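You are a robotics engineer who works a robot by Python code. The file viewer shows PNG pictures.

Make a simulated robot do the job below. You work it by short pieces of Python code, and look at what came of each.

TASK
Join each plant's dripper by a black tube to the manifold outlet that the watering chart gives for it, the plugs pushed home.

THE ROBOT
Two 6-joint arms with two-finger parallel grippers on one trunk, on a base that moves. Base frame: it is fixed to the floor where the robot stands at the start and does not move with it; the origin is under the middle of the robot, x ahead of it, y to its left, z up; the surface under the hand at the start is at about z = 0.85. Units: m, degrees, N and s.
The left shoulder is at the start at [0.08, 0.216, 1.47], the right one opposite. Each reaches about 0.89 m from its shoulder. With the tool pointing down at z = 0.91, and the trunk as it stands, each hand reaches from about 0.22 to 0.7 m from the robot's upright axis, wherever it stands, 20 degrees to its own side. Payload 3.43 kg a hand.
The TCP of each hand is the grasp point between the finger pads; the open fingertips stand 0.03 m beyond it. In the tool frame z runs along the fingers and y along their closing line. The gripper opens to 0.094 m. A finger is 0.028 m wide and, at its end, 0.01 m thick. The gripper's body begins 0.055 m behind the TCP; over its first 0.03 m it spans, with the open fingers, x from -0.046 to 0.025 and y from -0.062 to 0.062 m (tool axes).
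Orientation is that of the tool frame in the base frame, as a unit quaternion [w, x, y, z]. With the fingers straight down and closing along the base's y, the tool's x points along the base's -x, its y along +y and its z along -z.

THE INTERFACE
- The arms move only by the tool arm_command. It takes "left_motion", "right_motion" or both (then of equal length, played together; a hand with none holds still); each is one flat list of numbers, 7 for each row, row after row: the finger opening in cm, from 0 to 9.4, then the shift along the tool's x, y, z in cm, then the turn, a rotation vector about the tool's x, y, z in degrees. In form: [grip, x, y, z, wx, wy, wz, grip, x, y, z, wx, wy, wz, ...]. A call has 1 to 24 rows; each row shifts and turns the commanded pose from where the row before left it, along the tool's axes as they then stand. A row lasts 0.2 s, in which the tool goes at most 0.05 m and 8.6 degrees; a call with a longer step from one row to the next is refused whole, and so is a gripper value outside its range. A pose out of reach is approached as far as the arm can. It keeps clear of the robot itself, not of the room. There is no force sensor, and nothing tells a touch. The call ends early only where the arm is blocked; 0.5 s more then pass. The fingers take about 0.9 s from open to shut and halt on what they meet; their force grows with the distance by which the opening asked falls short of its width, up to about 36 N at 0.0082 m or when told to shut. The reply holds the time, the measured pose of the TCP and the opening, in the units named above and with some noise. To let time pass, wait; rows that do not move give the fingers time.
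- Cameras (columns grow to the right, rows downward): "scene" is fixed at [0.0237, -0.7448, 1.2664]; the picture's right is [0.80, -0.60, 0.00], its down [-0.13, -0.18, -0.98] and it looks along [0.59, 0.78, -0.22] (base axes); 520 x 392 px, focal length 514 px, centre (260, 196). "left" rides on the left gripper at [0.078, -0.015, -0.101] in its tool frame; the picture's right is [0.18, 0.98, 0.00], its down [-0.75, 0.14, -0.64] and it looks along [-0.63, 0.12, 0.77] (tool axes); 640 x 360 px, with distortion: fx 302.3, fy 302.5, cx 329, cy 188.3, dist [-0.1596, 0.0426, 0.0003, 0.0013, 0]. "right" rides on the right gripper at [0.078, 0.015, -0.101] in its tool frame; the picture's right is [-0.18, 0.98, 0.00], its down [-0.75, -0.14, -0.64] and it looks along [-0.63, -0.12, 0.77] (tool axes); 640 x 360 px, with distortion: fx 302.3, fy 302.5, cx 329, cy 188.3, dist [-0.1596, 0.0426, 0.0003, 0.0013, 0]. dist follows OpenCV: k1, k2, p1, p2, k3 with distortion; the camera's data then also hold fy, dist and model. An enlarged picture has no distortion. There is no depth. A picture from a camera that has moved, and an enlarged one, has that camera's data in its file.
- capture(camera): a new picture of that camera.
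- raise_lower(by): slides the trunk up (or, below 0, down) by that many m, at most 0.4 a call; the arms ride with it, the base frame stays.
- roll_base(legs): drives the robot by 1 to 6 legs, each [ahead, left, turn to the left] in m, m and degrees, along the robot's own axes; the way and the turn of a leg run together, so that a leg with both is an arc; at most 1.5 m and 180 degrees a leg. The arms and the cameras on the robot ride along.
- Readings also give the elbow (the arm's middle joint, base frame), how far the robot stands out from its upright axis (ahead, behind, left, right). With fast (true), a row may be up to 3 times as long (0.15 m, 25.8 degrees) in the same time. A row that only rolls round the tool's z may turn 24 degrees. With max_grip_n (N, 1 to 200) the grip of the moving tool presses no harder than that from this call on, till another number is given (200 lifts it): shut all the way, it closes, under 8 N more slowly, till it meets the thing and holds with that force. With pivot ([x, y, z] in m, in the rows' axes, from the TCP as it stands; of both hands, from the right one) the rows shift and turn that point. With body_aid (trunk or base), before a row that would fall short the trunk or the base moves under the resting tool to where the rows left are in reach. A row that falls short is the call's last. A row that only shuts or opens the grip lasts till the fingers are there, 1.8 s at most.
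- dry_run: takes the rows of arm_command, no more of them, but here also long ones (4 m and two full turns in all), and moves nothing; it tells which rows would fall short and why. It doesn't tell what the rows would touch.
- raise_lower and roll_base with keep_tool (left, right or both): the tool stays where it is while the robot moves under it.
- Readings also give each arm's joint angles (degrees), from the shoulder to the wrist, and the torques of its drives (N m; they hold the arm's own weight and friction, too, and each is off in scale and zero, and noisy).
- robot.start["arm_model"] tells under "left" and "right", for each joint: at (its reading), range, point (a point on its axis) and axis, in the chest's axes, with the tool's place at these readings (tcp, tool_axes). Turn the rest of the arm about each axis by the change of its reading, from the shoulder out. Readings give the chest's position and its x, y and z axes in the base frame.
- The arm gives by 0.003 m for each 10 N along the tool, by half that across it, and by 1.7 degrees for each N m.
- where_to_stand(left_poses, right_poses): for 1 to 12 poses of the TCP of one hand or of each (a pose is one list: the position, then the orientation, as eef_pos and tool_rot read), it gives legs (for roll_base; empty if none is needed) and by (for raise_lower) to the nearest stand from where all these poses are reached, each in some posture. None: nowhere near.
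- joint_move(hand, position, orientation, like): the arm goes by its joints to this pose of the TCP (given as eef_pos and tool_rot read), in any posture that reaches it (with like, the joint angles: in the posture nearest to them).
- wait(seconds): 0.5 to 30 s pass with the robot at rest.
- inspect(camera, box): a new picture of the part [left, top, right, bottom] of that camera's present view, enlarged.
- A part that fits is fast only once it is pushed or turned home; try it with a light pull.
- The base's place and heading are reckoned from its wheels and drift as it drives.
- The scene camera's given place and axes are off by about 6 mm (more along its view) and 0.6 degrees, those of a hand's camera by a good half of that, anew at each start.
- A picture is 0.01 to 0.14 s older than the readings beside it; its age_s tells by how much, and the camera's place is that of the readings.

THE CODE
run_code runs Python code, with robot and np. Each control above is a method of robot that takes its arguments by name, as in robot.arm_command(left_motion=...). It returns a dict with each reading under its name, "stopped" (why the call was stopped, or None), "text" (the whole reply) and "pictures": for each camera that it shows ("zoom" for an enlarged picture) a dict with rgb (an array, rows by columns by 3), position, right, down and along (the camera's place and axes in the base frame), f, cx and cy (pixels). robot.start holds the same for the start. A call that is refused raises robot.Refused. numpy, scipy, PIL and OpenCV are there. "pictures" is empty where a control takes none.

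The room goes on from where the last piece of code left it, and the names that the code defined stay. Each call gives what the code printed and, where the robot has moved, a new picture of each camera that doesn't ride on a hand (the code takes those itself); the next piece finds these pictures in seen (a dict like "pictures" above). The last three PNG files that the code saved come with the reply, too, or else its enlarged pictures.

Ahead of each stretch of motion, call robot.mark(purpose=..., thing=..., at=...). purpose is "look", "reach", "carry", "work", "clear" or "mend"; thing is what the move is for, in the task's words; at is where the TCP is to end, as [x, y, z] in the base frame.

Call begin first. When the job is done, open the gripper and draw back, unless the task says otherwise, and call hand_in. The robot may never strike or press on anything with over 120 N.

Request:
begin()

```text
The code runs in /workdir/runs/start0.
time: 0.0
left_eef_pos: [0.4245, 0.1792, 0.9997]
left_tool_rot: [0.0, 0.0, 1.0, 0.001]
left_opening: 0.094
left_joint angles: [-6.0, 0.7, 0.0, 113.6, 0.0, -114.4, 6.0]
left_joint torques: [0.72, 8.57, 1.36, 7.36, -0.14, -0.03, -0.05]
left_elbow: [0.1217, 0.2088, 1.1085]
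right_eef_pos: [0.4178, -0.194, 0.9995]
right_tool_rot: [0.0, 0.0, 1.0, -0.001]
right_opening: 0.0941
right_joint angles: [-3.6, -0.5, 0.0, 115.0, 0.0, -114.5, 3.6]
right_joint torques: [0.36, 8.07, 0.16, 6.84, 0.07, -0.08, 0.01]
right_elbow: [0.114, -0.2142, 1.1067]
trunk travel left (down, up): [-0.801, 0.039]
robot x, y, heading: [0.0017, -0.0002, -0.0]
stands out: [0.471, 0.332, 0.304, 0.305]
chest position: [-0.0001, 0.0007, 1.4698]
chest axes: [[1.0, 0.0, -0.0002], [0.0, 1.0, 0.0], [0.0002, 0.0, 1.0]]
at 0 s; pictures: scene
```

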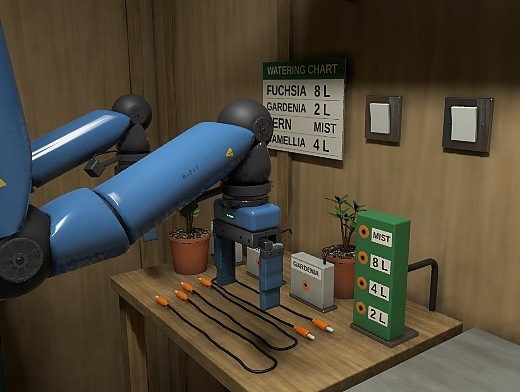

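```python
from PIL import Image
import cv2
print(robot.start.keys())
def save(p,name,scale=1):
    im=Image.fromarray(np.asarray(p['rgb']).astype(np.uint8))
    if scale!=1: im=im.resize((int(im.width*scale),int(im.height*scale)),Image.LANCZOS)
    im.save(name)
P0={}
for c in ['left','right','scene']:
    r=robot.capture(camera=c)
    P0[c]=r['pictures'][c]
    print({k:v for k,v in P0[c].items() if k!='rgb'})
    save(P0[c],c+'0.png',2)
print(r['text'])
print(robot.start['arm_model'])
```

```text
dict_keys(['stopped', 'text', 'time', 'left_eef_pos', 'left_tool_rot', 'left_opening', 'left_joint angles', 'left_joint torques', 'left_elbow', 'right_eef_pos', 'right_tool_rot', 'right_opening', 'right_joint angles', 'right_joint torques', 'right_elbow', 'trunk travel left (down, up)', 'robot x, y, heading', 'stands out', 'chest position', 'chest axes', 'pictures', 'arm_model'])
{'position': array([0.3466, 0.166 , 1.1012]), 'right': array([-0.1838,  0.983 ,  0.0014]), 'down': array([0.7542, 0.1401, 0.6416]), 'along': array([ 0.6304,  0.119 , -0.7671]), 'f': 302.3, 'cx': 329.0, 'cy': 188.3, 'fy': 302.5, 'dist': array([-0.1596,  0.0426,  0.0003,  0.0013,  0.    ]), 'model': 'radial', 'age_s': 0.048}
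{'position': array([ 0.3403, -0.1795,  1.1024]), 'right': array([ 1.830e-01,  9.831e-01, -2.000e-04]), 'down': array([ 0.7533, -0.14  ,  0.6427]), 'along': array([ 0.6318, -0.1179, -0.7662]), 'f': 302.3, 'cx': 329.0, 'cy': 188.3, 'fy': 302.5, 'dist': array([-0.1596,  0.0426,  0.0003,  0.0013,  0.    ]), 'model': 'radial', 'age_s': 0.041}
{'position': array([ 0.0237, -0.7448,  1.2664]), 'right': array([ 0.7996, -0.6006,  0.    ]), 'down': array([-0.1329, -0.177 , -0.9752]), 'along': array([ 0.5857,  0.7797, -0.2214]), 'f': 514.1, 'cx': 260.0, 'cy': 196.0, 'age_s': 0.091}
taken
{'left': {'at': [-6.0, 0.74, 0.0, 113.63, 0.0, -114.36, 6.0], 'range': [[-107.0, 107.0], [-66.0, 124.0], [0.0, 0.0], [2.0, 147.0], [-164.0, 164.0], [-115.0, 115.0], [-172.0, 172.0]], 'point': [[0.0797, 0.2156, 0.1021], [0.0798, 0.2156, 0.0002], [0.0812, 0.2155, -0.1085], [0.1213, 0.2113, -0.3617], [0.2285, 0.2, -0.3535], [0.4241, 0.1795, -0.2644], [0.4241, 0.1795, -0.3344]], 'axis': [[-0.0002, 0.0, 1.0], [-0.1045, -0.9945, 0.0], [0.0, 0.0, 0.0], [-0.1045, -0.9945, 0.0], [-0.9059, 0.0952, -0.4127], [-0.1044, -0.9945, 0.0], [-0.0002, 0.0, 1.0]], 'slides': [False, False, False, False, False, False, False], 'tcp': [0.4242, 0.1795, -0.4694], 'tool_axes': [[-1.0, -0.0001, -0.0002], [-0.0001, 1.0, 0.0], [0.0002, 0.0, -1.0]]}, 'right': {'at': [-3.63, -0.47, 0.0, 114.99, -0.02, -114.51, 3.6], 'range': [[-107.0, 107.0], [-66.0, 124.0], [0.0, 0.0], [2.0, 147.0], [-164.0, 164.0], [-115.0, 115.0], [-172.0, 172.0]], 'point': [[0.0797, -0.2156, 0.1021], [0.0798, -0.2156, 0.0002], [0.0789, -0.2157, -0.1085], [0.1138, -0.2135, -0.3625], [0.2214, -0.2066, -0.354], [0.4174, -0.1942, -0.2643], [0.4174, -0.1942, -0.3343]], 'axis': [[0.0002, 0.0, -1.0], [0.0633, -0.998, 0.0], [0.0, 0.0, 0.0], [0.0633, -0.998, 0.0], [0.9079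, 0.0576, 0.4151], [0.0632, -0.998, 0.0003], [0.0004, -0.0002, -1.0]], 'slides': [False, False, False, False, False, False, False], 'tcp': [0.4175, -0.1943, -0.4693], 'tool_axes': [[-1.0, -0.0005, -0.0004], [-0.0005, 1.0, -0.0002], [0.0004, -0.0002, -1.0]]}}
at 0 s; pictures: left0.png, right0.png, scene0.png
```

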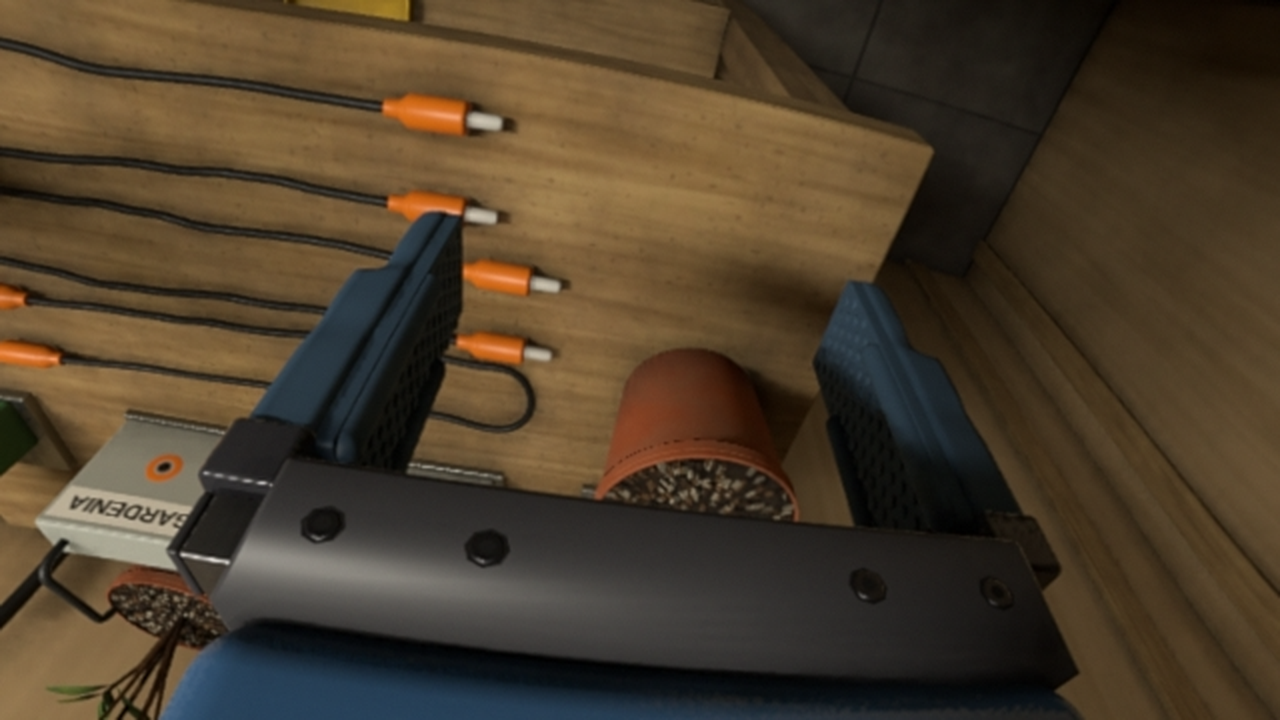

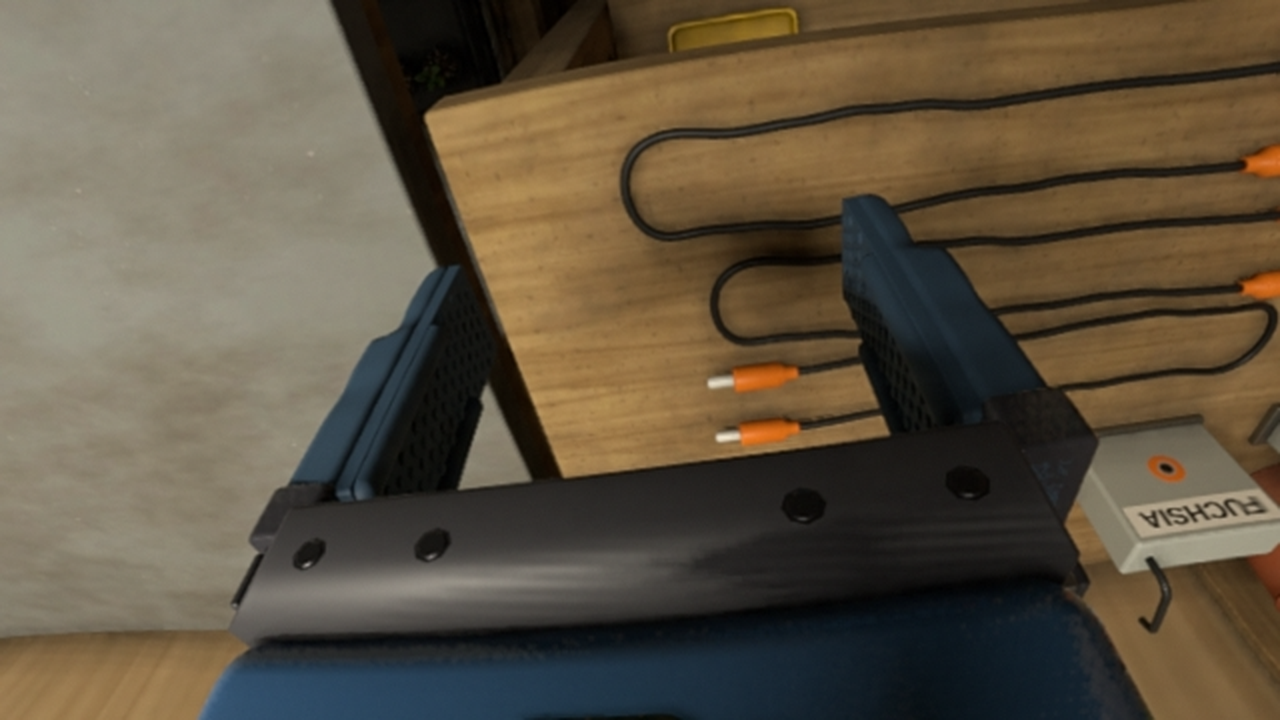

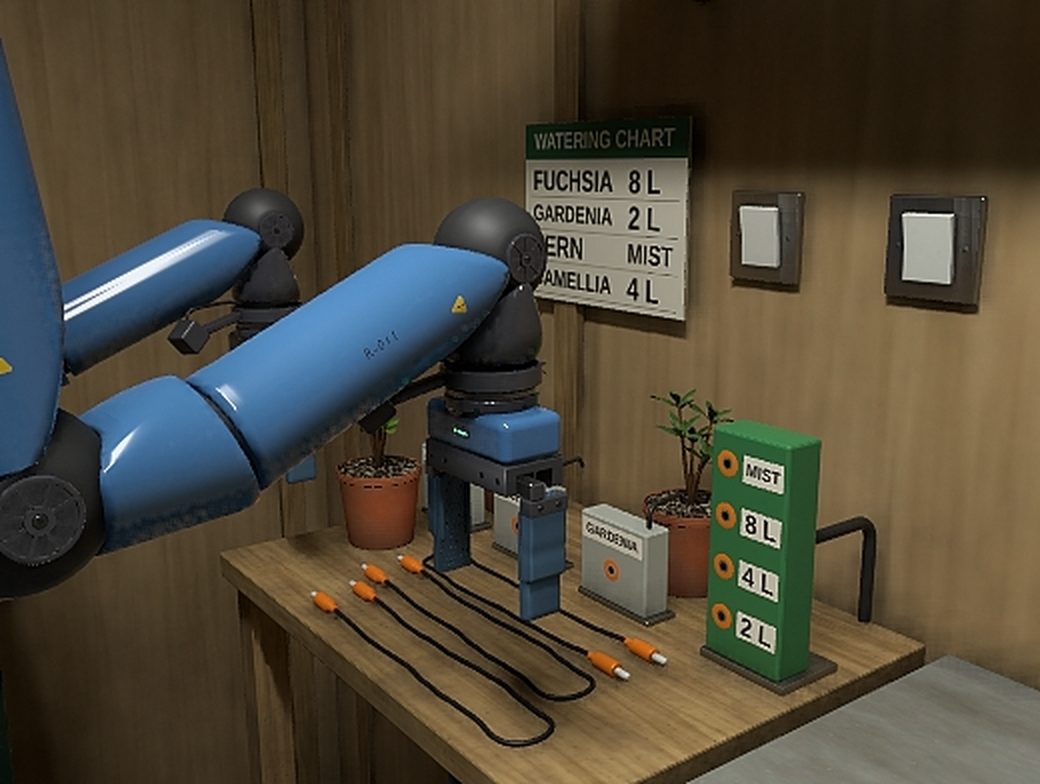

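```python
Z={}
for n,b in [('a',[150,190,330,325]),('b',[280,180,460,350]),('c',[130,260,350,390])]:
    r=robot.inspect(camera='scene',box=b)
    Z[n]=r['pictures']['zoom']
    print({k:v for k,v in Z[n].items() if k!='rgb'},Z[n]['rgb'].shape)
    save(Z[n],'z'+n+'.png')
```

```text
{'position': array([ 0.0237, -0.7448,  1.2664]), 'right': array([ 0.7996, -0.6006,  0.    ]), 'down': array([-0.1329, -0.177 , -0.9752]), 'along': array([ 0.5857,  0.7797, -0.2214]), 'f': 1485.2, 'cx': 317.8, 'cy': 18.3, 'age_s': 0.091} (392, 520, 3)
{'position': array([ 0.0237, -0.7448,  1.2664]), 'right': array([ 0.7996, -0.6006,  0.    ]), 'down': array([-0.1329, -0.177 , -0.9752]), 'along': array([ 0.5857,  0.7797, -0.2214]), 'f': 1185.5, 'cx': 6.4, 'cy': 36.9, 'age_s': 0.091} (392, 520, 3)
{'position': array([ 0.0237, -0.7448,  1.2664]), 'right': array([ 0.7996, -0.6006,  0.    ]), 'down': array([-0.1329, -0.177 , -0.9752]), 'along': array([ 0.5857,  0.7797, -0.2214]), 'f': 1215.2, 'cx': 307.3, 'cy': -71.3, 'age_s': 0.091} (392, 520, 3)
at 0 s; pictures: za.png, zb.png, zc.png
```

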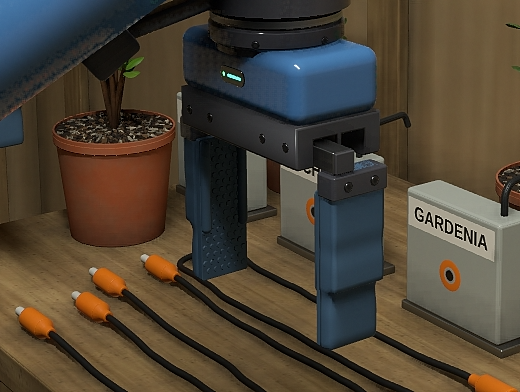

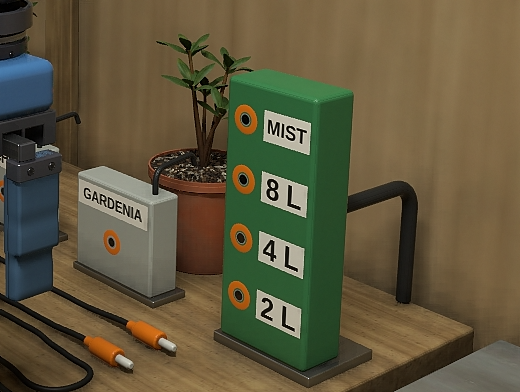

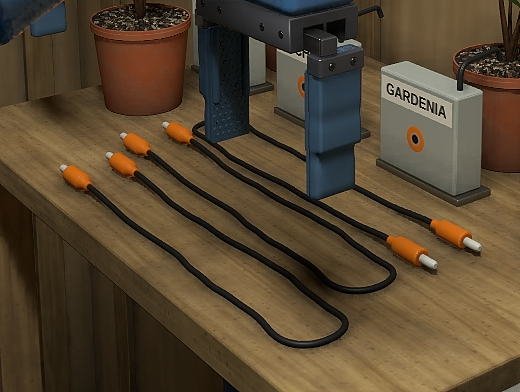

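```python
from scipy.spatial.transform import Rotation as Rot
np.set_printoptions(precision=4,suppress=True)
def ray(p,u,v):
    if 'dist' in p and p['dist'] is not None:
        K=np.array([[p['f'],0,p['cx']],[0,p['fy'],p['cy']],[0,0,1]])
        x,y=cv2.undistortPointsIter(np.array([[[u,v]]],float),K,np.array(p['dist'],float),None,None,(3,100,1e-9))[0,0]
    else:
        x,y=(u-p['cx'])/p['f'],(v-p['cy'])/p['f']
    d=x*np.array(p['right'])+y*np.array(p['down'])+np.array(p['along'])
    return np.array(p['position']),d/np.linalg.norm(d)
def onz(p,u,v,z):
    o,d=ray(p,u,v); return o+d*(z-o[2])/d[2]
def onx(p,u,v,x):
    o,d=ray(p,u,v); return o+d*(x-o[0])/d[0]
def tri(obs):
    A=np.zeros((3,3));b=np.zeros(3);rs=[]
    for p,u,v in obs:
        o,d=ray(p,u,v);M=np.eye(3)-np.outer(d,d);A+=M;b+=M@o;rs.append((o,M))
    X=np.linalg.solve(A,b)
    return X,np.array([np.linalg.norm(M@(X-o)) for o,M in rs])
def proj(p,X):
    d=np.array(X)-p['position']
    x,y,z=d@p['right'],d@p['down'],d@p['along']
    x/=z;y/=z
    if 'dist' in p:
        k1,k2,p1,p2,k3=p['dist'];r2=x*x+y*y;s=1+k1*r2+k2*r2*r2
        x,y=x*s+2*p1*x*y+p2*(r2+2*x*x),y*s+p1*(r2+2*y*y)+2*p2*x*y
        return np.array([p['cx']+p['f']*x,p['cy']+p['fy']*y])
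    return np.array([p['cx']+p['f']*x,p['cy']+p['f']*y])
L,R,S=P0['left'],P0['right'],P0['scene']
# tips of plugs
for nm,l,c in [('A1',(503,123),(62,167)),('A2',(498,217),(108,155)),('B1',(562,286),(123,135)),('B2',(552,355),(165,125))]:
    print(nm,tri([(L,l[0]/2,l[1]/2),(Z['c'],*c)]))
for nm,l,c in [('C1',(708,383),(435,265)),('C2',(716,436),(479,247))]:
    print(nm,tri([(R,l[0]/2,l[1]/2),(Z['c'],*c)]))
print('gard',tri([(L,164/2,467/2),(Z['a'],450,276)]))
print('fuch',tri([(R,1166/2,468/2),(Z['a'],318,211)]))
for nm,b in [('l1',[160,20,320,110]),('l2',[180,110,340,200]),('l3',[0,190,160,300])]:
    r=robot.inspect(camera='left',box=b);Z[nm]=r['pictures']['zoom'];save(Z[nm],nm+'.png',1.5)
    print({k:v for k,v in Z[nm].items() if k!='rgb'},Z[nm]['rgb'].shape)
```

```text
A1 (array([0.4248, 0.1192, 0.8557]), array([0.0038, 0.0038]))
A2 (array([0.4666, 0.1189, 0.8561]), array([0.0038, 0.0038]))
B1 (array([0.4972, 0.1499, 0.8562]), array([0.0036, 0.0036]))
B2 (array([0.5386, 0.1484, 0.8565]), array([0.0038, 0.0038]))
C1 (array([ 0.5489, -0.1915,  0.8595]), array([0.0007, 0.0007]))
C2 (array([ 0.5894, -0.1923,  0.8602]), array([0.0001, 0.0001]))
gard (array([ 0.6369, -0.0734,  0.8911]), array([0.0022, 0.0022]))
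fuch (array([0.6366, 0.0701, 0.8922]), array([0.0007, 0.0007]))
{'position': array([0.3466, 0.166 , 1.1012]), 'right': array([-0.1838,  0.983 ,  0.0014]), 'down': array([0.7542, 0.1401, 0.6416]), 'along': array([ 0.6304,  0.119 , -0.7671]), 'f': 1005.9, 'cx': 647.9, 'cy': 621.4, 'age_s': 0.048} (358, 640, 3)
{'position': array([0.3466, 0.166 , 1.1012]), 'right': array([-0.1838,  0.983 ,  0.0014]), 'down': array([0.7542, 0.1401, 0.6416]), 'along': array([ 0.6304,  0.119 , -0.7671]), 'f': 1144.8, 'cx': 596.7, 'cy': 312.2, 'age_s': 0.048} (358, 640, 3)
{'position': array([0.3466, 0.166 , 1.1012]), 'right': array([-0.1838,  0.983 ,  0.0014]), 'down': array([0.7542, 0.1401, 0.6416]), 'along': array([ 0.6304,  0.119 , -0.7671]), 'f': 835.0, 'cx': 1101.8, 'cy': -5.1, 'age_s': 0.048} (358, 640, 3)
at 0 s; pictures: l1.png, l2.png, l3.png
```

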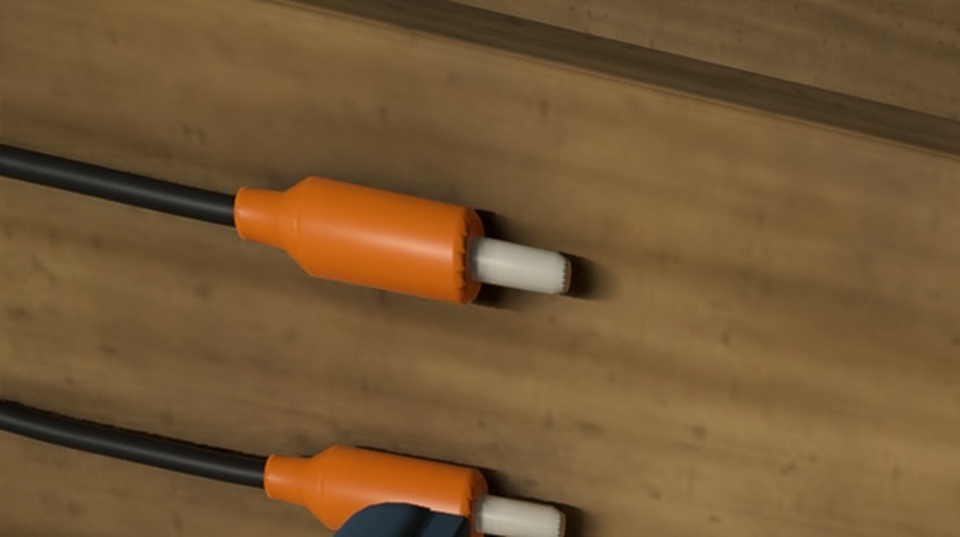

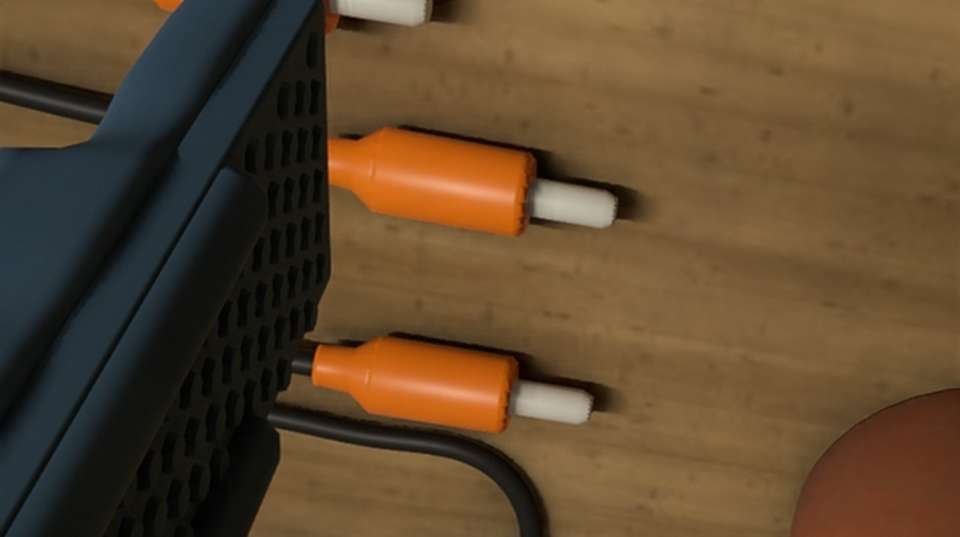

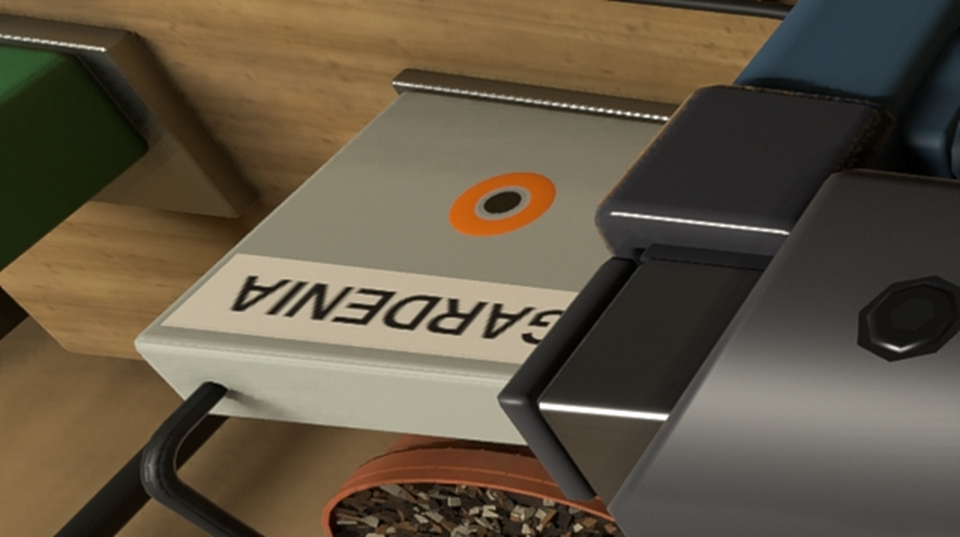

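```python
z=0.858
p=Z['l1']
pts={'tip':(569,274),'shoulder':(470,256),'cyl_end':(305,226),'back':(238,208),'e1':(400,192),'e2':(385,290),'t1':(520,246),'t2':(512,288),'c1':(100,166),'c2':(94,198)}
for k,(u,v) in pts.items(): print(k,onz(p,u/1.5,v/1.5,z))
print('pot base near',onz(L,690/2,348/2,0.85),onz(Z['a'],118,246,0.85),onz(Z['a'],72,232,0.85),onz(Z['a'],165,228,0.85))
print('manifold base', [onz(Z['b'],u,v,0.85) for u,v in [(214,340),(308,388),(372,358)]])
print('gard base', [onz(Z['b'],u,v,0.85) for u,v in [(73,267),(154,308),(184,296)]])
print('3rd base', onz(Z['a'],178,190,0.85), onz(Z['c'],272,90,0.85),onz(L,585/2,487/2,0.855))
for u,v in [(245.5,119),(243,179),(241,237.5),(239,295)]:
    print(onx(Z['b'],u,v,0.637),onx(Z['b'],u,v,0.63))
print('table', onz(L,933/2,148/2,0.85),onz(R,427/2,113/2,0.85),onz(Z['b'],473,328,0.85))
# cable paths
for pts in [[(1270,68),(850,112),(680,133),(626,180),(670,235),(840,220),(1240,167)],[(1270,216),(930,243),(760,260),(714,300),(750,340),(1000,311),(1240,290)],[(800,372),(1020,337),(1230,310),(1273,320),(1220,370),(1060,388),(800,425)]]:
    print([onz(R,u/2,v/2,0.853)[:2] for u,v in pts])
for nm,b in [('m1',[345,215,400,275]),('m2',[345,275,400,340]),('s3',[190,210,270,290])]:
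    r=robot.inspect(camera='scene',box=b);Z[nm]=r['pictures']['zoom'];save(Z[nm],nm+'.png',2)
    print({k:v for k,v in Z[nm].items() if k!='rgb'},Z[nm]['rgb'].shape)
```

```text
tip [0.428  0.1185 0.858 ]
shoulder [0.4281 0.1036 0.858 ]
cyl_end [0.4283 0.0792 0.858 ]
back [0.4275 0.0696 0.858 ]
e1 [0.4208 0.0936 0.858 ]
e2 [0.4356 0.0905 0.858 ]
t1 [0.4252 0.1111 0.858 ]
t2 [0.4317 0.1099 0.858 ]
c1 [0.4252 0.0503 0.858 ]
c2 [0.43   0.0487 0.858 ]
pot base near [0.5309 0.2178 0.85  ] [0.5376 0.1908 0.85  ] [0.5236 0.2379 0.85  ] [0.5857 0.202  0.85  ]
manifold base [array([ 0.6356, -0.1882,  0.85  ]), array([ 0.6356, -0.276 ,  0.85  ]), array([ 0.7066, -0.2761,  0.85  ])]
gard base [array([ 0.6369, -0.0233,  0.85  ]), array([ 0.6373, -0.1222,  0.85  ]), array([ 0.6719, -0.1209,  0.85  ])]
3rd base [0.6406 0.2718 0.85  ] [0.6703 0.1734 0.85  ] [0.6467 0.1755 0.855 ]
[ 0.637  -0.2075  1.0262] [ 0.63   -0.2137  1.029 ]
[ 0.637  -0.2078  0.9819] [ 0.63   -0.2139  0.9852]
[ 0.637  -0.2085  0.9379] [ 0.63   -0.2146  0.9417]
[ 0.637  -0.2091  0.8937] [ 0.63   -0.2152  0.8979]
table [0.4056 0.2975 0.85  ] [ 0.3902 -0.2867  0.85  ] [ 0.8078 -0.2932  0.85  ]
[array([0.4265, 0.0651]), array([ 0.4219, -0.1153]), array([ 0.4193, -0.1852]), array([ 0.4353, -0.2113]), array([ 0.4646, -0.1972]), array([ 0.4703, -0.1203]), array([0.4699, 0.072 ])]
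[array([0.4989, 0.0996]), array([ 0.4888, -0.0774]), array([ 0.4848, -0.158 ]), array([ 0.503 , -0.1821]), array([ 0.5305, -0.1669]), array([ 0.5347, -0.0358]), array([0.5432, 0.1038])]
[array([ 0.5568, -0.142 ]), array([ 0.5542, -0.0211]), array([0.5564, 0.1038]), array([0.5684, 0.1347]), array([0.6029, 0.1179]), array([0.5976, 0.0125]), array([ 0.5972, -0.1433])]
{'position': array([ 0.0237, -0.7448,  1.2664]), 'right': array([ 0.7996, -0.6006,  0.    ]), 'down': array([-0.1329, -0.177 , -0.9752]), 'along': array([ 0.5857,  0.7797, -0.2214]), 'f': 3358.8, 'cx': -475.0, 'cy': -124.1, 'age_s': 0.091} (392, 520, 3)
{'position': array([ 0.0237, -0.7448,  1.2664]), 'right': array([ 0.7996, -0.6006,  0.    ]), 'down': array([-0.1329, -0.177 , -0.9752]), 'along': array([ 0.5857,  0.7797, -0.2214]), 'f': 3100.5, 'cx': -418.5, 'cy': -476.4, 'age_s': 0.091} (392, 520, 3)
{'position': array([ 0.0237, -0.7448,  1.2664]), 'right': array([ 0.7996, -0.6006,  0.    ]), 'down': array([-0.1329, -0.177 , -0.9752]), 'along': array([ 0.5857,  0.7797, -0.2214]), 'f': 2519.1, 'cx': 407.0, 'cy': -68.6, 'age_s': 0.091} (392, 520, 3)
at 0 s; pictures: m1.png, m2.png, s3.png
```

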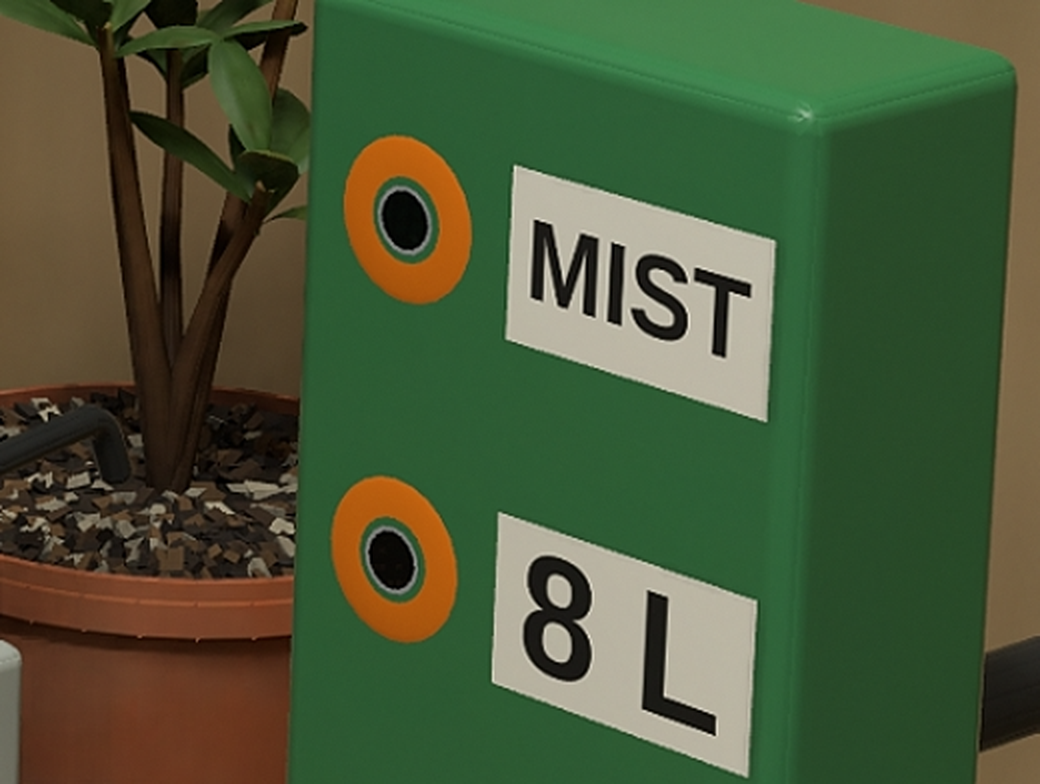

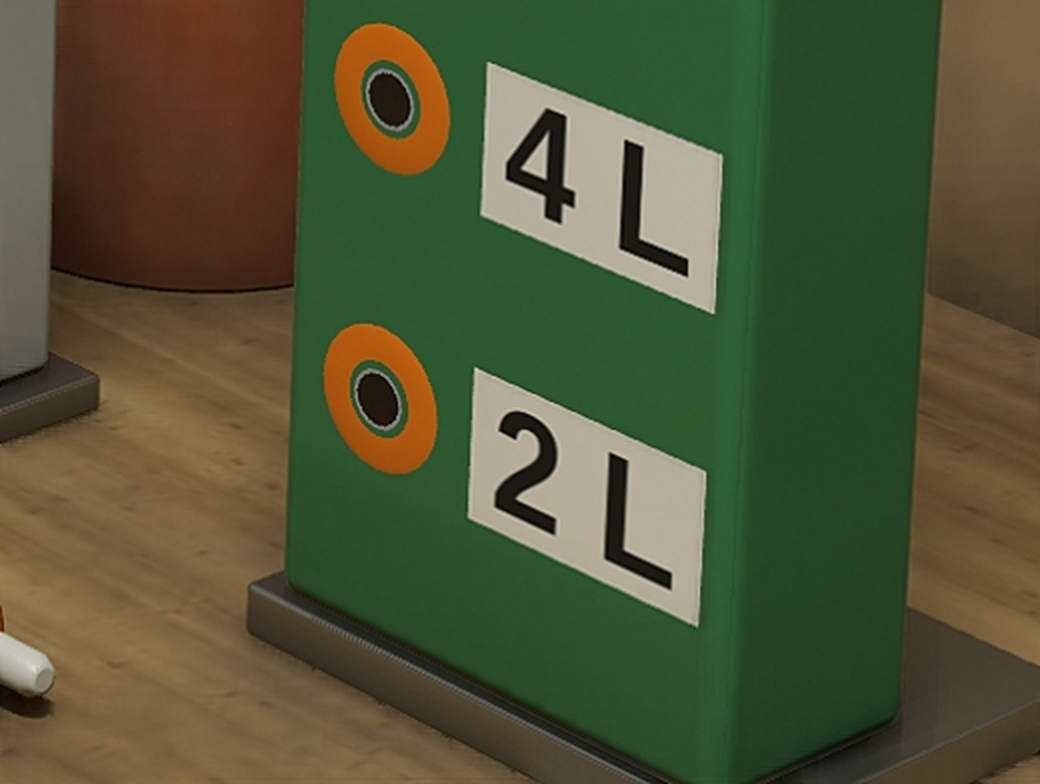

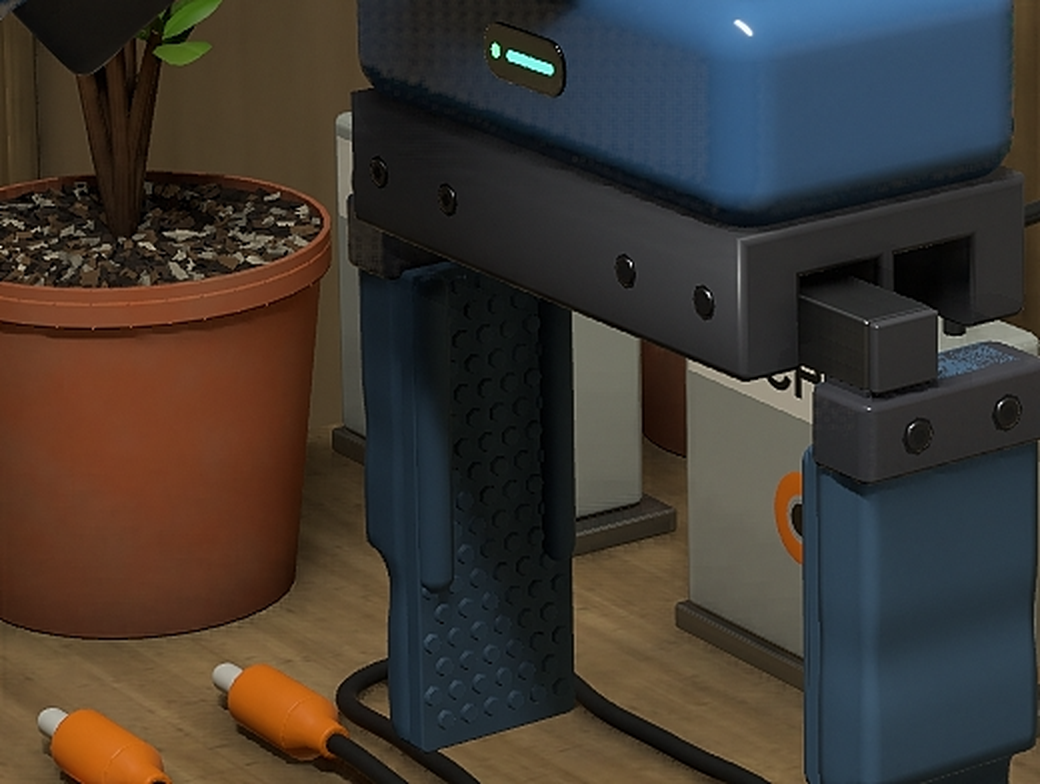

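```python
def Rq(q): return Rot.from_quat([q[1],q[2],q[3],q[0]]).as_matrix()
st=robot.start
pr,Rr=np.array(st['right_eef_pos']),Rq(st['right_tool_rot'])
pl,Rl=np.array(st['left_eef_pos']),Rq(st['left_tool_rot'])
r=robot.inspect(camera='scene',box=[190,170,310,320]);Z['g']=r['pictures']['zoom']
im=cv2.resize(Z['g']['rgb'].astype(np.uint8),None,fx=2.5,fy=2.5,interpolation=cv2.INTER_CUBIC)
def drawbox(im,p,pos,Rm,xr,yr,zr,s,col):
    import itertools
    c={k:proj(p,pos+Rm@np.array([xr[k[0]],yr[k[1]],zr[k[2]]]))*s for k in itertools.product([0,1],repeat=3)}
    for a in c:
        for b in c:
            if sum(abs(np.array(a)-b))==1: cv2.line(im,tuple(np.int32(c[a])),tuple(np.int32(c[b])),col,1)
drawbox(im,Z['g'],pr,Rr,(-.046,.025),(-.062,.062),(-.085,-.055),2.5,(255,255,0))
drawbox(im,Z['g'],pr,Rr,(-.014,.014),(-.057,-.047),(-.03,.03),2.5,(255,0,0))
drawbox(im,Z['g'],pr,Rr,(-.014,.014),(.047,.057),(-.03,.03),2.5,(255,0,0))
Image.fromarray(im).save('g.png')
im=cv2.resize(R['rgb'].astype(np.uint8),None,fx=2,fy=2,interpolation=cv2.INTER_CUBIC)
drawbox(im,R,pr,Rr,(-.014,.014),(-.057,-.047),(-.03,.03),2,(255,0,0))
drawbox(im,R,pr,Rr,(-.014,.014),(.047,.057),(-.03,.03),2,(255,0,0))
Image.fromarray(im).save('g2.png')
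im=cv2.resize(L['rgb'].astype(np.uint8),None,fx=2,fy=2,interpolation=cv2.INTER_CUBIC)
drawbox(im,L,pl,Rl,(-.014,.014),(-.057,-.047),(-.03,.03),2,(255,0,0))
drawbox(im,L,pl,Rl,(-.014,.014),(.047,.057),(-.03,.03),2,(255,0,0))
Image.fromarray(im).save('g3.png')
print('wall base',onz(L,985/2,242/2,0),onz(L,1115/2,5/2,0))
```

```text
wall base [0.7646 0.943  0.    ] [0.2899 0.9545 0.    ]
at 0 s; pictures: g.png, g2.png, g3.png
```

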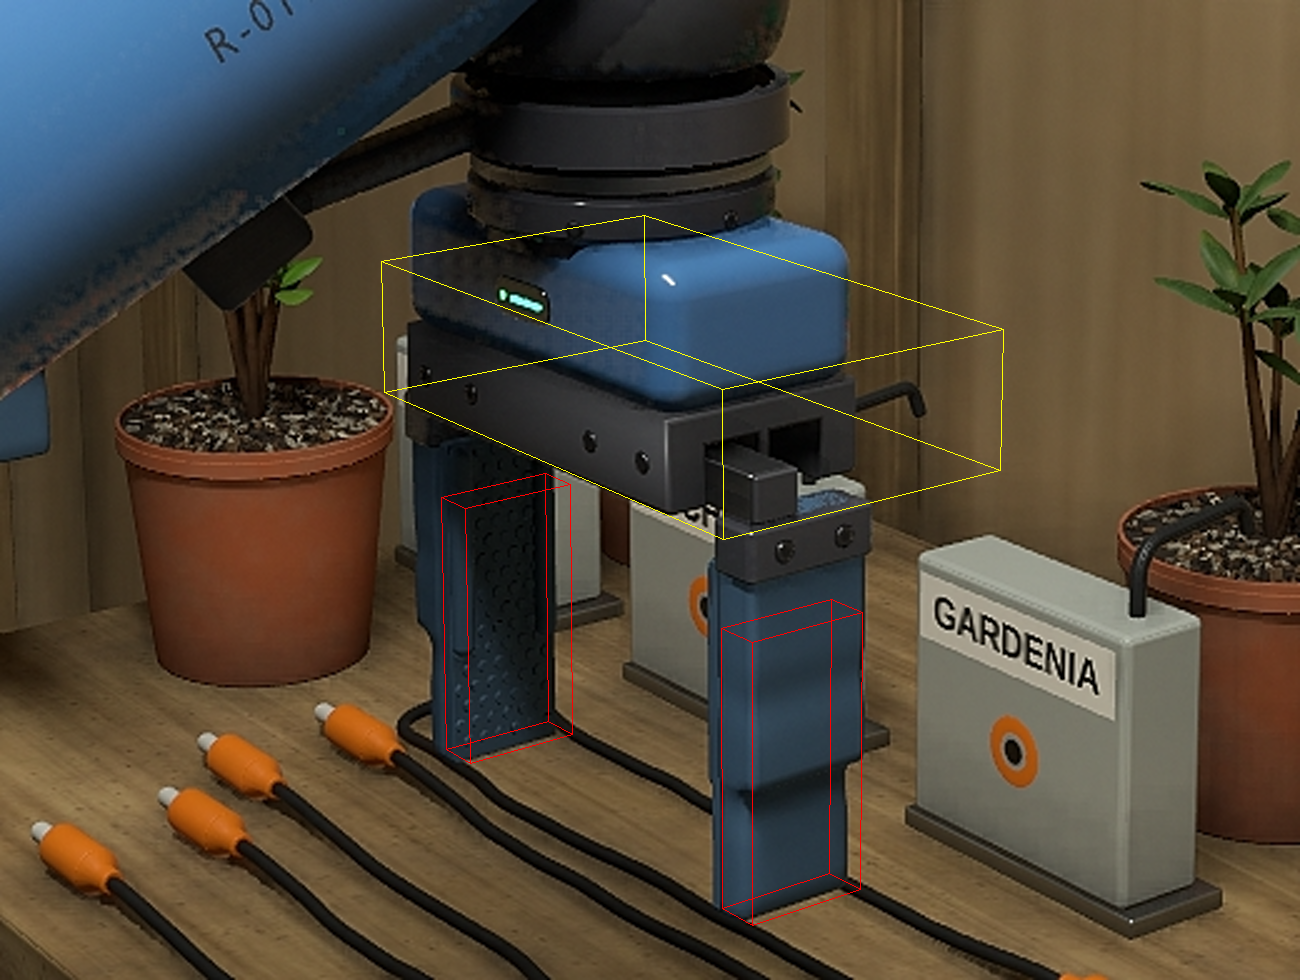

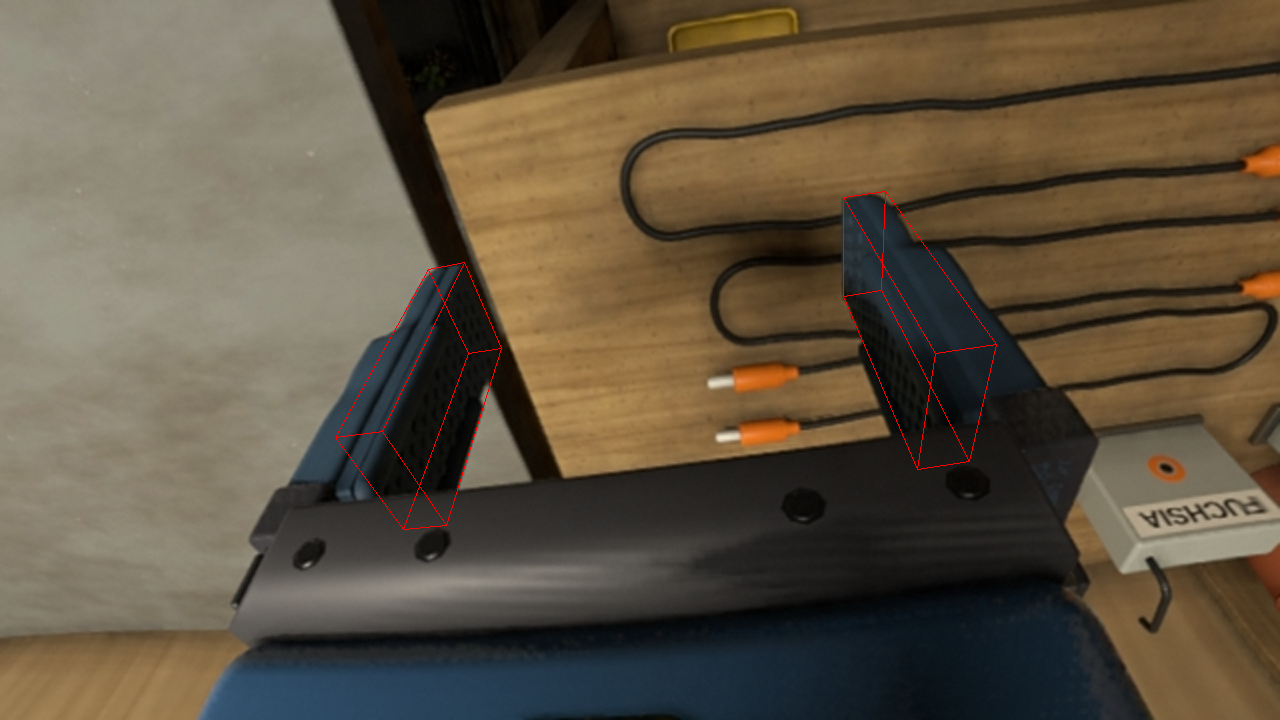

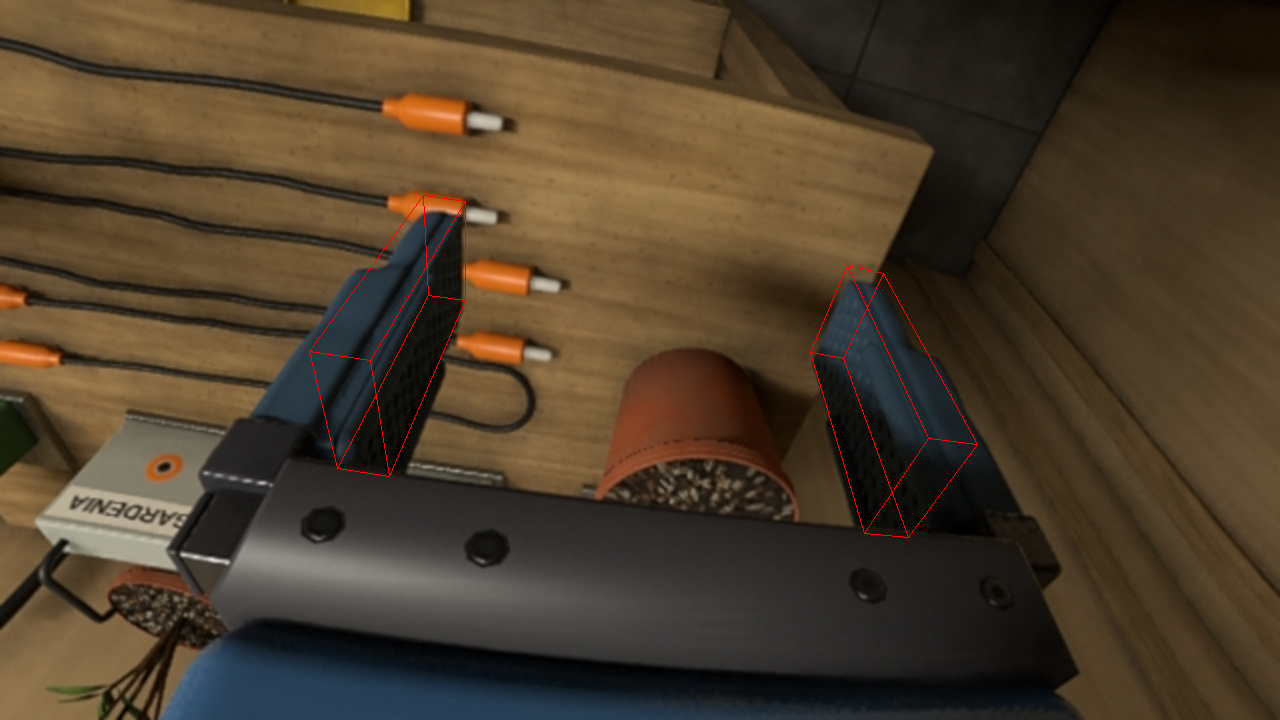

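```python
from scipy.spatial.transform import Slerp
from scipy.interpolate import CubicSpline
UP=np.array([0,0,1.])
CUR={'left':[pl.copy(),Rl.copy(),9.4],'right':[pr.copy(),Rr.copy(),9.4]}   # commanded pose as I track it
LAST=st
def toolR(yaw,tilt,lean=0):
    a=np.array([np.cos(np.radians(yaw)),np.sin(np.radians(yaw)),0]);t=np.radians(tilt)
    z=a*np.sin(t)-UP*np.cos(t);x=-(a*np.cos(t)+UP*np.sin(t));y=np.cross(z,x)
    return Rot.from_rotvec(a*np.radians(lean)).as_matrix()@np.c_[x,y,z]
def quat(Rm):
    q=Rot.from_matrix(Rm).as_quat();return [q[3],q[0],q[1],q[2]]
def meas(r,h): return np.array(r[h+'_eef_pos']),Rq(r[h+'_tool_rot'])
def plan(start,wps,v=0.035,w=7.5,n=None,minrows=2):
    """smooth path through waypoints (pos,R,grip); returns list of poses, one for each row"""
    K=[start]+[list(x) for x in wps]
    ds=[max(np.linalg.norm(np.array(K[i+1][0])-K[i][0])/v,np.degrees(Rot.from_matrix(K[i][1].T@K[i+1][1]).magnitude())/w,1e-3) for i in range(len(K)-1)]
    s=np.r_[0,np.cumsum(ds)]
    from scipy.interpolate import PchipInterpolator
    pos=PchipInterpolator(s,np.array([k[0] for k in K]))
    sl=Slerp(s,Rot.from_matrix(np.array([k[1] for k in K])))
    N=n or max(minrows,int(np.ceil(s[-1]))+1)
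    while True:
        wt=np.ones(N)
        if N>=3: wt[0]=wt[-1]=0.5
        u=np.cumsum(wt)/wt.sum()*s[-1];u[-1]=s[-1]
        out=[(pos(t),sl(t).as_matrix(),float(np.interp(t,s,[k[2] for k in K]))) for t in u]
        Q=[start]+out
        if n or all(np.linalg.norm(Q[i+1][0]-Q[i][0])<0.048 and np.degrees(Rot.from_matrix(Q[i][1].T@Q[i+1][1]).magnitude())<8.4 for i in range(N)): return out
        N+=1
def rows(start,poses):
    p,Rm=start[0],start[1];o=[]
    for q,Rn,g in poses:
        o+=[float(np.clip(g,0,9.4))]+list(Rm.T@(q-p)*100)+list(np.degrees(Rot.from_matrix(Rm.T@Rn).as_rotvec()));p,Rm=q,Rn
    return [round(float(x),4) for x in o]
def show(r,hs):
    for h in hs:
        p,Rm=meas(r,h)
        print(h,'t',r['time'],'pos',p,'err mm',(p-CUR[h][0])*1000,'rot err',np.degrees(Rot.from_matrix(Rm@CUR[h][1].T).as_rotvec()).round(2),'open',r[h+'_opening'],'j',r[h+'_joint angles'],'tq',r[h+'_joint torques'])
    if r['stopped']: print('STOPPED',r['stopped'],r['text'])
def go(left=None,right=None,dry=False,kw={},**k):
    global LAST
    W={h:x for h,x in (('left',left),('right',right)) if x is not None}
    PS={h:plan(CUR[h],W[h],**k) for h in W}
    N=max(len(x) for x in PS.values())
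    k2=dict(k);k2['n']=N
    PS={h:(PS[h] if len(PS[h])==N else plan(CUR[h],W[h],**k2)) for h in W}
    if dry:
        idx=np.unique(np.linspace(0,N-1,min(N,24)).round().astype(int))
        r=robot.dry_run(**{h+'_motion':rows(CUR[h],[PS[h][i] for i in idx]) for h in W});print(N,'rows:',r['text']);return r
    for i in range(0,N,24):
        r=robot.arm_command(**{h+'_motion':rows(CUR[h],PS[h][i:i+24]) for h in W},**kw)
        for h in W: CUR[h]=list(PS[h][min(i+24,N)-1])
        LAST=r
        if r['stopped']: break
    show(r,W);return r
ZT=0.850
def grasp_pose(Sh,yaw,tilt,lean=0,m=0.0015,c=0.001,rad=0.0075):
    """Sh: centre of the barrel's front face"""
    Rm=toolR(yaw,tilt,lean);a=np.array([np.cos(np.radians(yaw)),np.sin(np.radians(yaw)),0])
    upl=Rot.from_rotvec(a*np.radians(lean)).apply(UP)
    corner=np.array(Sh)-a*(0.028*np.cos(np.radians(tilt))+m)-upl*(rad-c)
    return corner-Rm@np.array([0.014,0,0.03]),Rm
g,Rg=grasp_pose([0.556,-0.177,0.8575],-90,23)
print(g)
pre=g+np.array([0,0.015,0.06])
i2,Ri=grasp_pose([0.639,-0.208,0.894],0,23)
go(right=[(pre,Rg,3),(g,Rg,3),(g+[0,0,0.04],Rg,0),(i2-[0.03,0,0],Ri,0),(i2,Ri,0)],dry=True)
r=robot.capture(camera='right');print(r.keys())
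for i in range(3): print(robot.capture(camera='right')['pictures']['right']['position'])
```

```text
[ 0.556  -0.1509  0.8841]
30 rows: every row is in reach
dict_keys(['stopped', 'text', 'taken', 'pictures'])
[ 0.3403 -0.1795  1.1024]
[ 0.3403 -0.1795  1.1024]
[ 0.3403 -0.1795  1.1024]
at 0 s; pictures: scene
```

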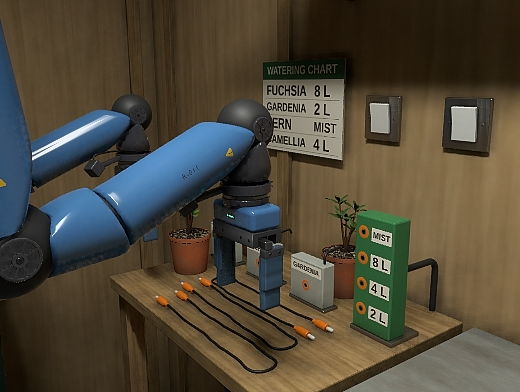

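```python
robot.mark(purpose='reach',thing='plug of the first black tube',at=[float(x) for x in g])
r=go(right=[(pre,Rg,3.0)])
print(r['text'])
def cap(c,name=None,s=2):
    p=robot.capture(camera=c)['pictures'][c]
    if name: save(p,name+'.png',s)
    return p
def zoom(c,box,name=None,s=1.5):
    p=robot.inspect(camera=c,box=[int(round(x)) for x in box])['pictures']['zoom']
    if name: save(p,name+'.png',s)
    return p
R1=cap('right','r1')
Z['s4']=zoom('scene',[190,205,300,290],'s4',2)
Z['chart']=zoom('scene',[245,50,365,170],'chart',1.5)
```

```text
right t 3.8 pos [ 0.5572 -0.1356  0.9447] err mm [1.2    0.291  0.6146] rot err [-0.    0.03  0.16] open 0.0349 j [-18.6, 24.3, 0.0, 68.6, -22.1, -99.7, 106.0] tq [0.12, 16.1, 0.31, 7.07, -0.33, -0.09, -0.06]
time: 3.8
left_eef_pos: [0.4248, 0.1792, 0.9993]
left_tool_rot: [0.0, 0.0, 1.0, 0.001]
left_opening: 0.094
left_joint angles: [-6.0, 0.8, 0.0, 113.6, 0.0, -114.3, 6.0]
left_joint torques: [0.84, 8.84, 1.27, 7.44, -0.13, -0.01, -0.05]
left_elbow: [0.1227, 0.2094, 1.1101]
right_eef_pos: [0.5572, -0.1356, 0.9447]
right_tool_rot: [0.141, 0.692, 0.694, -0.141]
right_opening: 0.0349
right_joint angles: [-18.6, 24.3, 0.0, 68.6, -22.1, -99.7, 106.0]
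right_joint torques: [0.12, 16.1, 0.31, 7.07, -0.33, -0.09, -0.06]
right_elbow: [0.2536, -0.1566, 1.1556]
right joints allow a turn about the tool's z of: [60.0, -270.0]
trunk travel left (down, up): [-0.801, 0.039]
robot x, y, heading: [0.0017, -0.0002, -0.0]
stands out: [0.605, 0.332, 0.305, 0.304]
chest position: [0.0002, 0.0008, 1.4698]
chest axes: [[1.0, 0.0, -0.0003], [0.0, 1.0, -0.0001], [0.0003, 0.0001, 1.0]]
at 4 s; pictures: scene, r1.png, s4.png, chart.png
```

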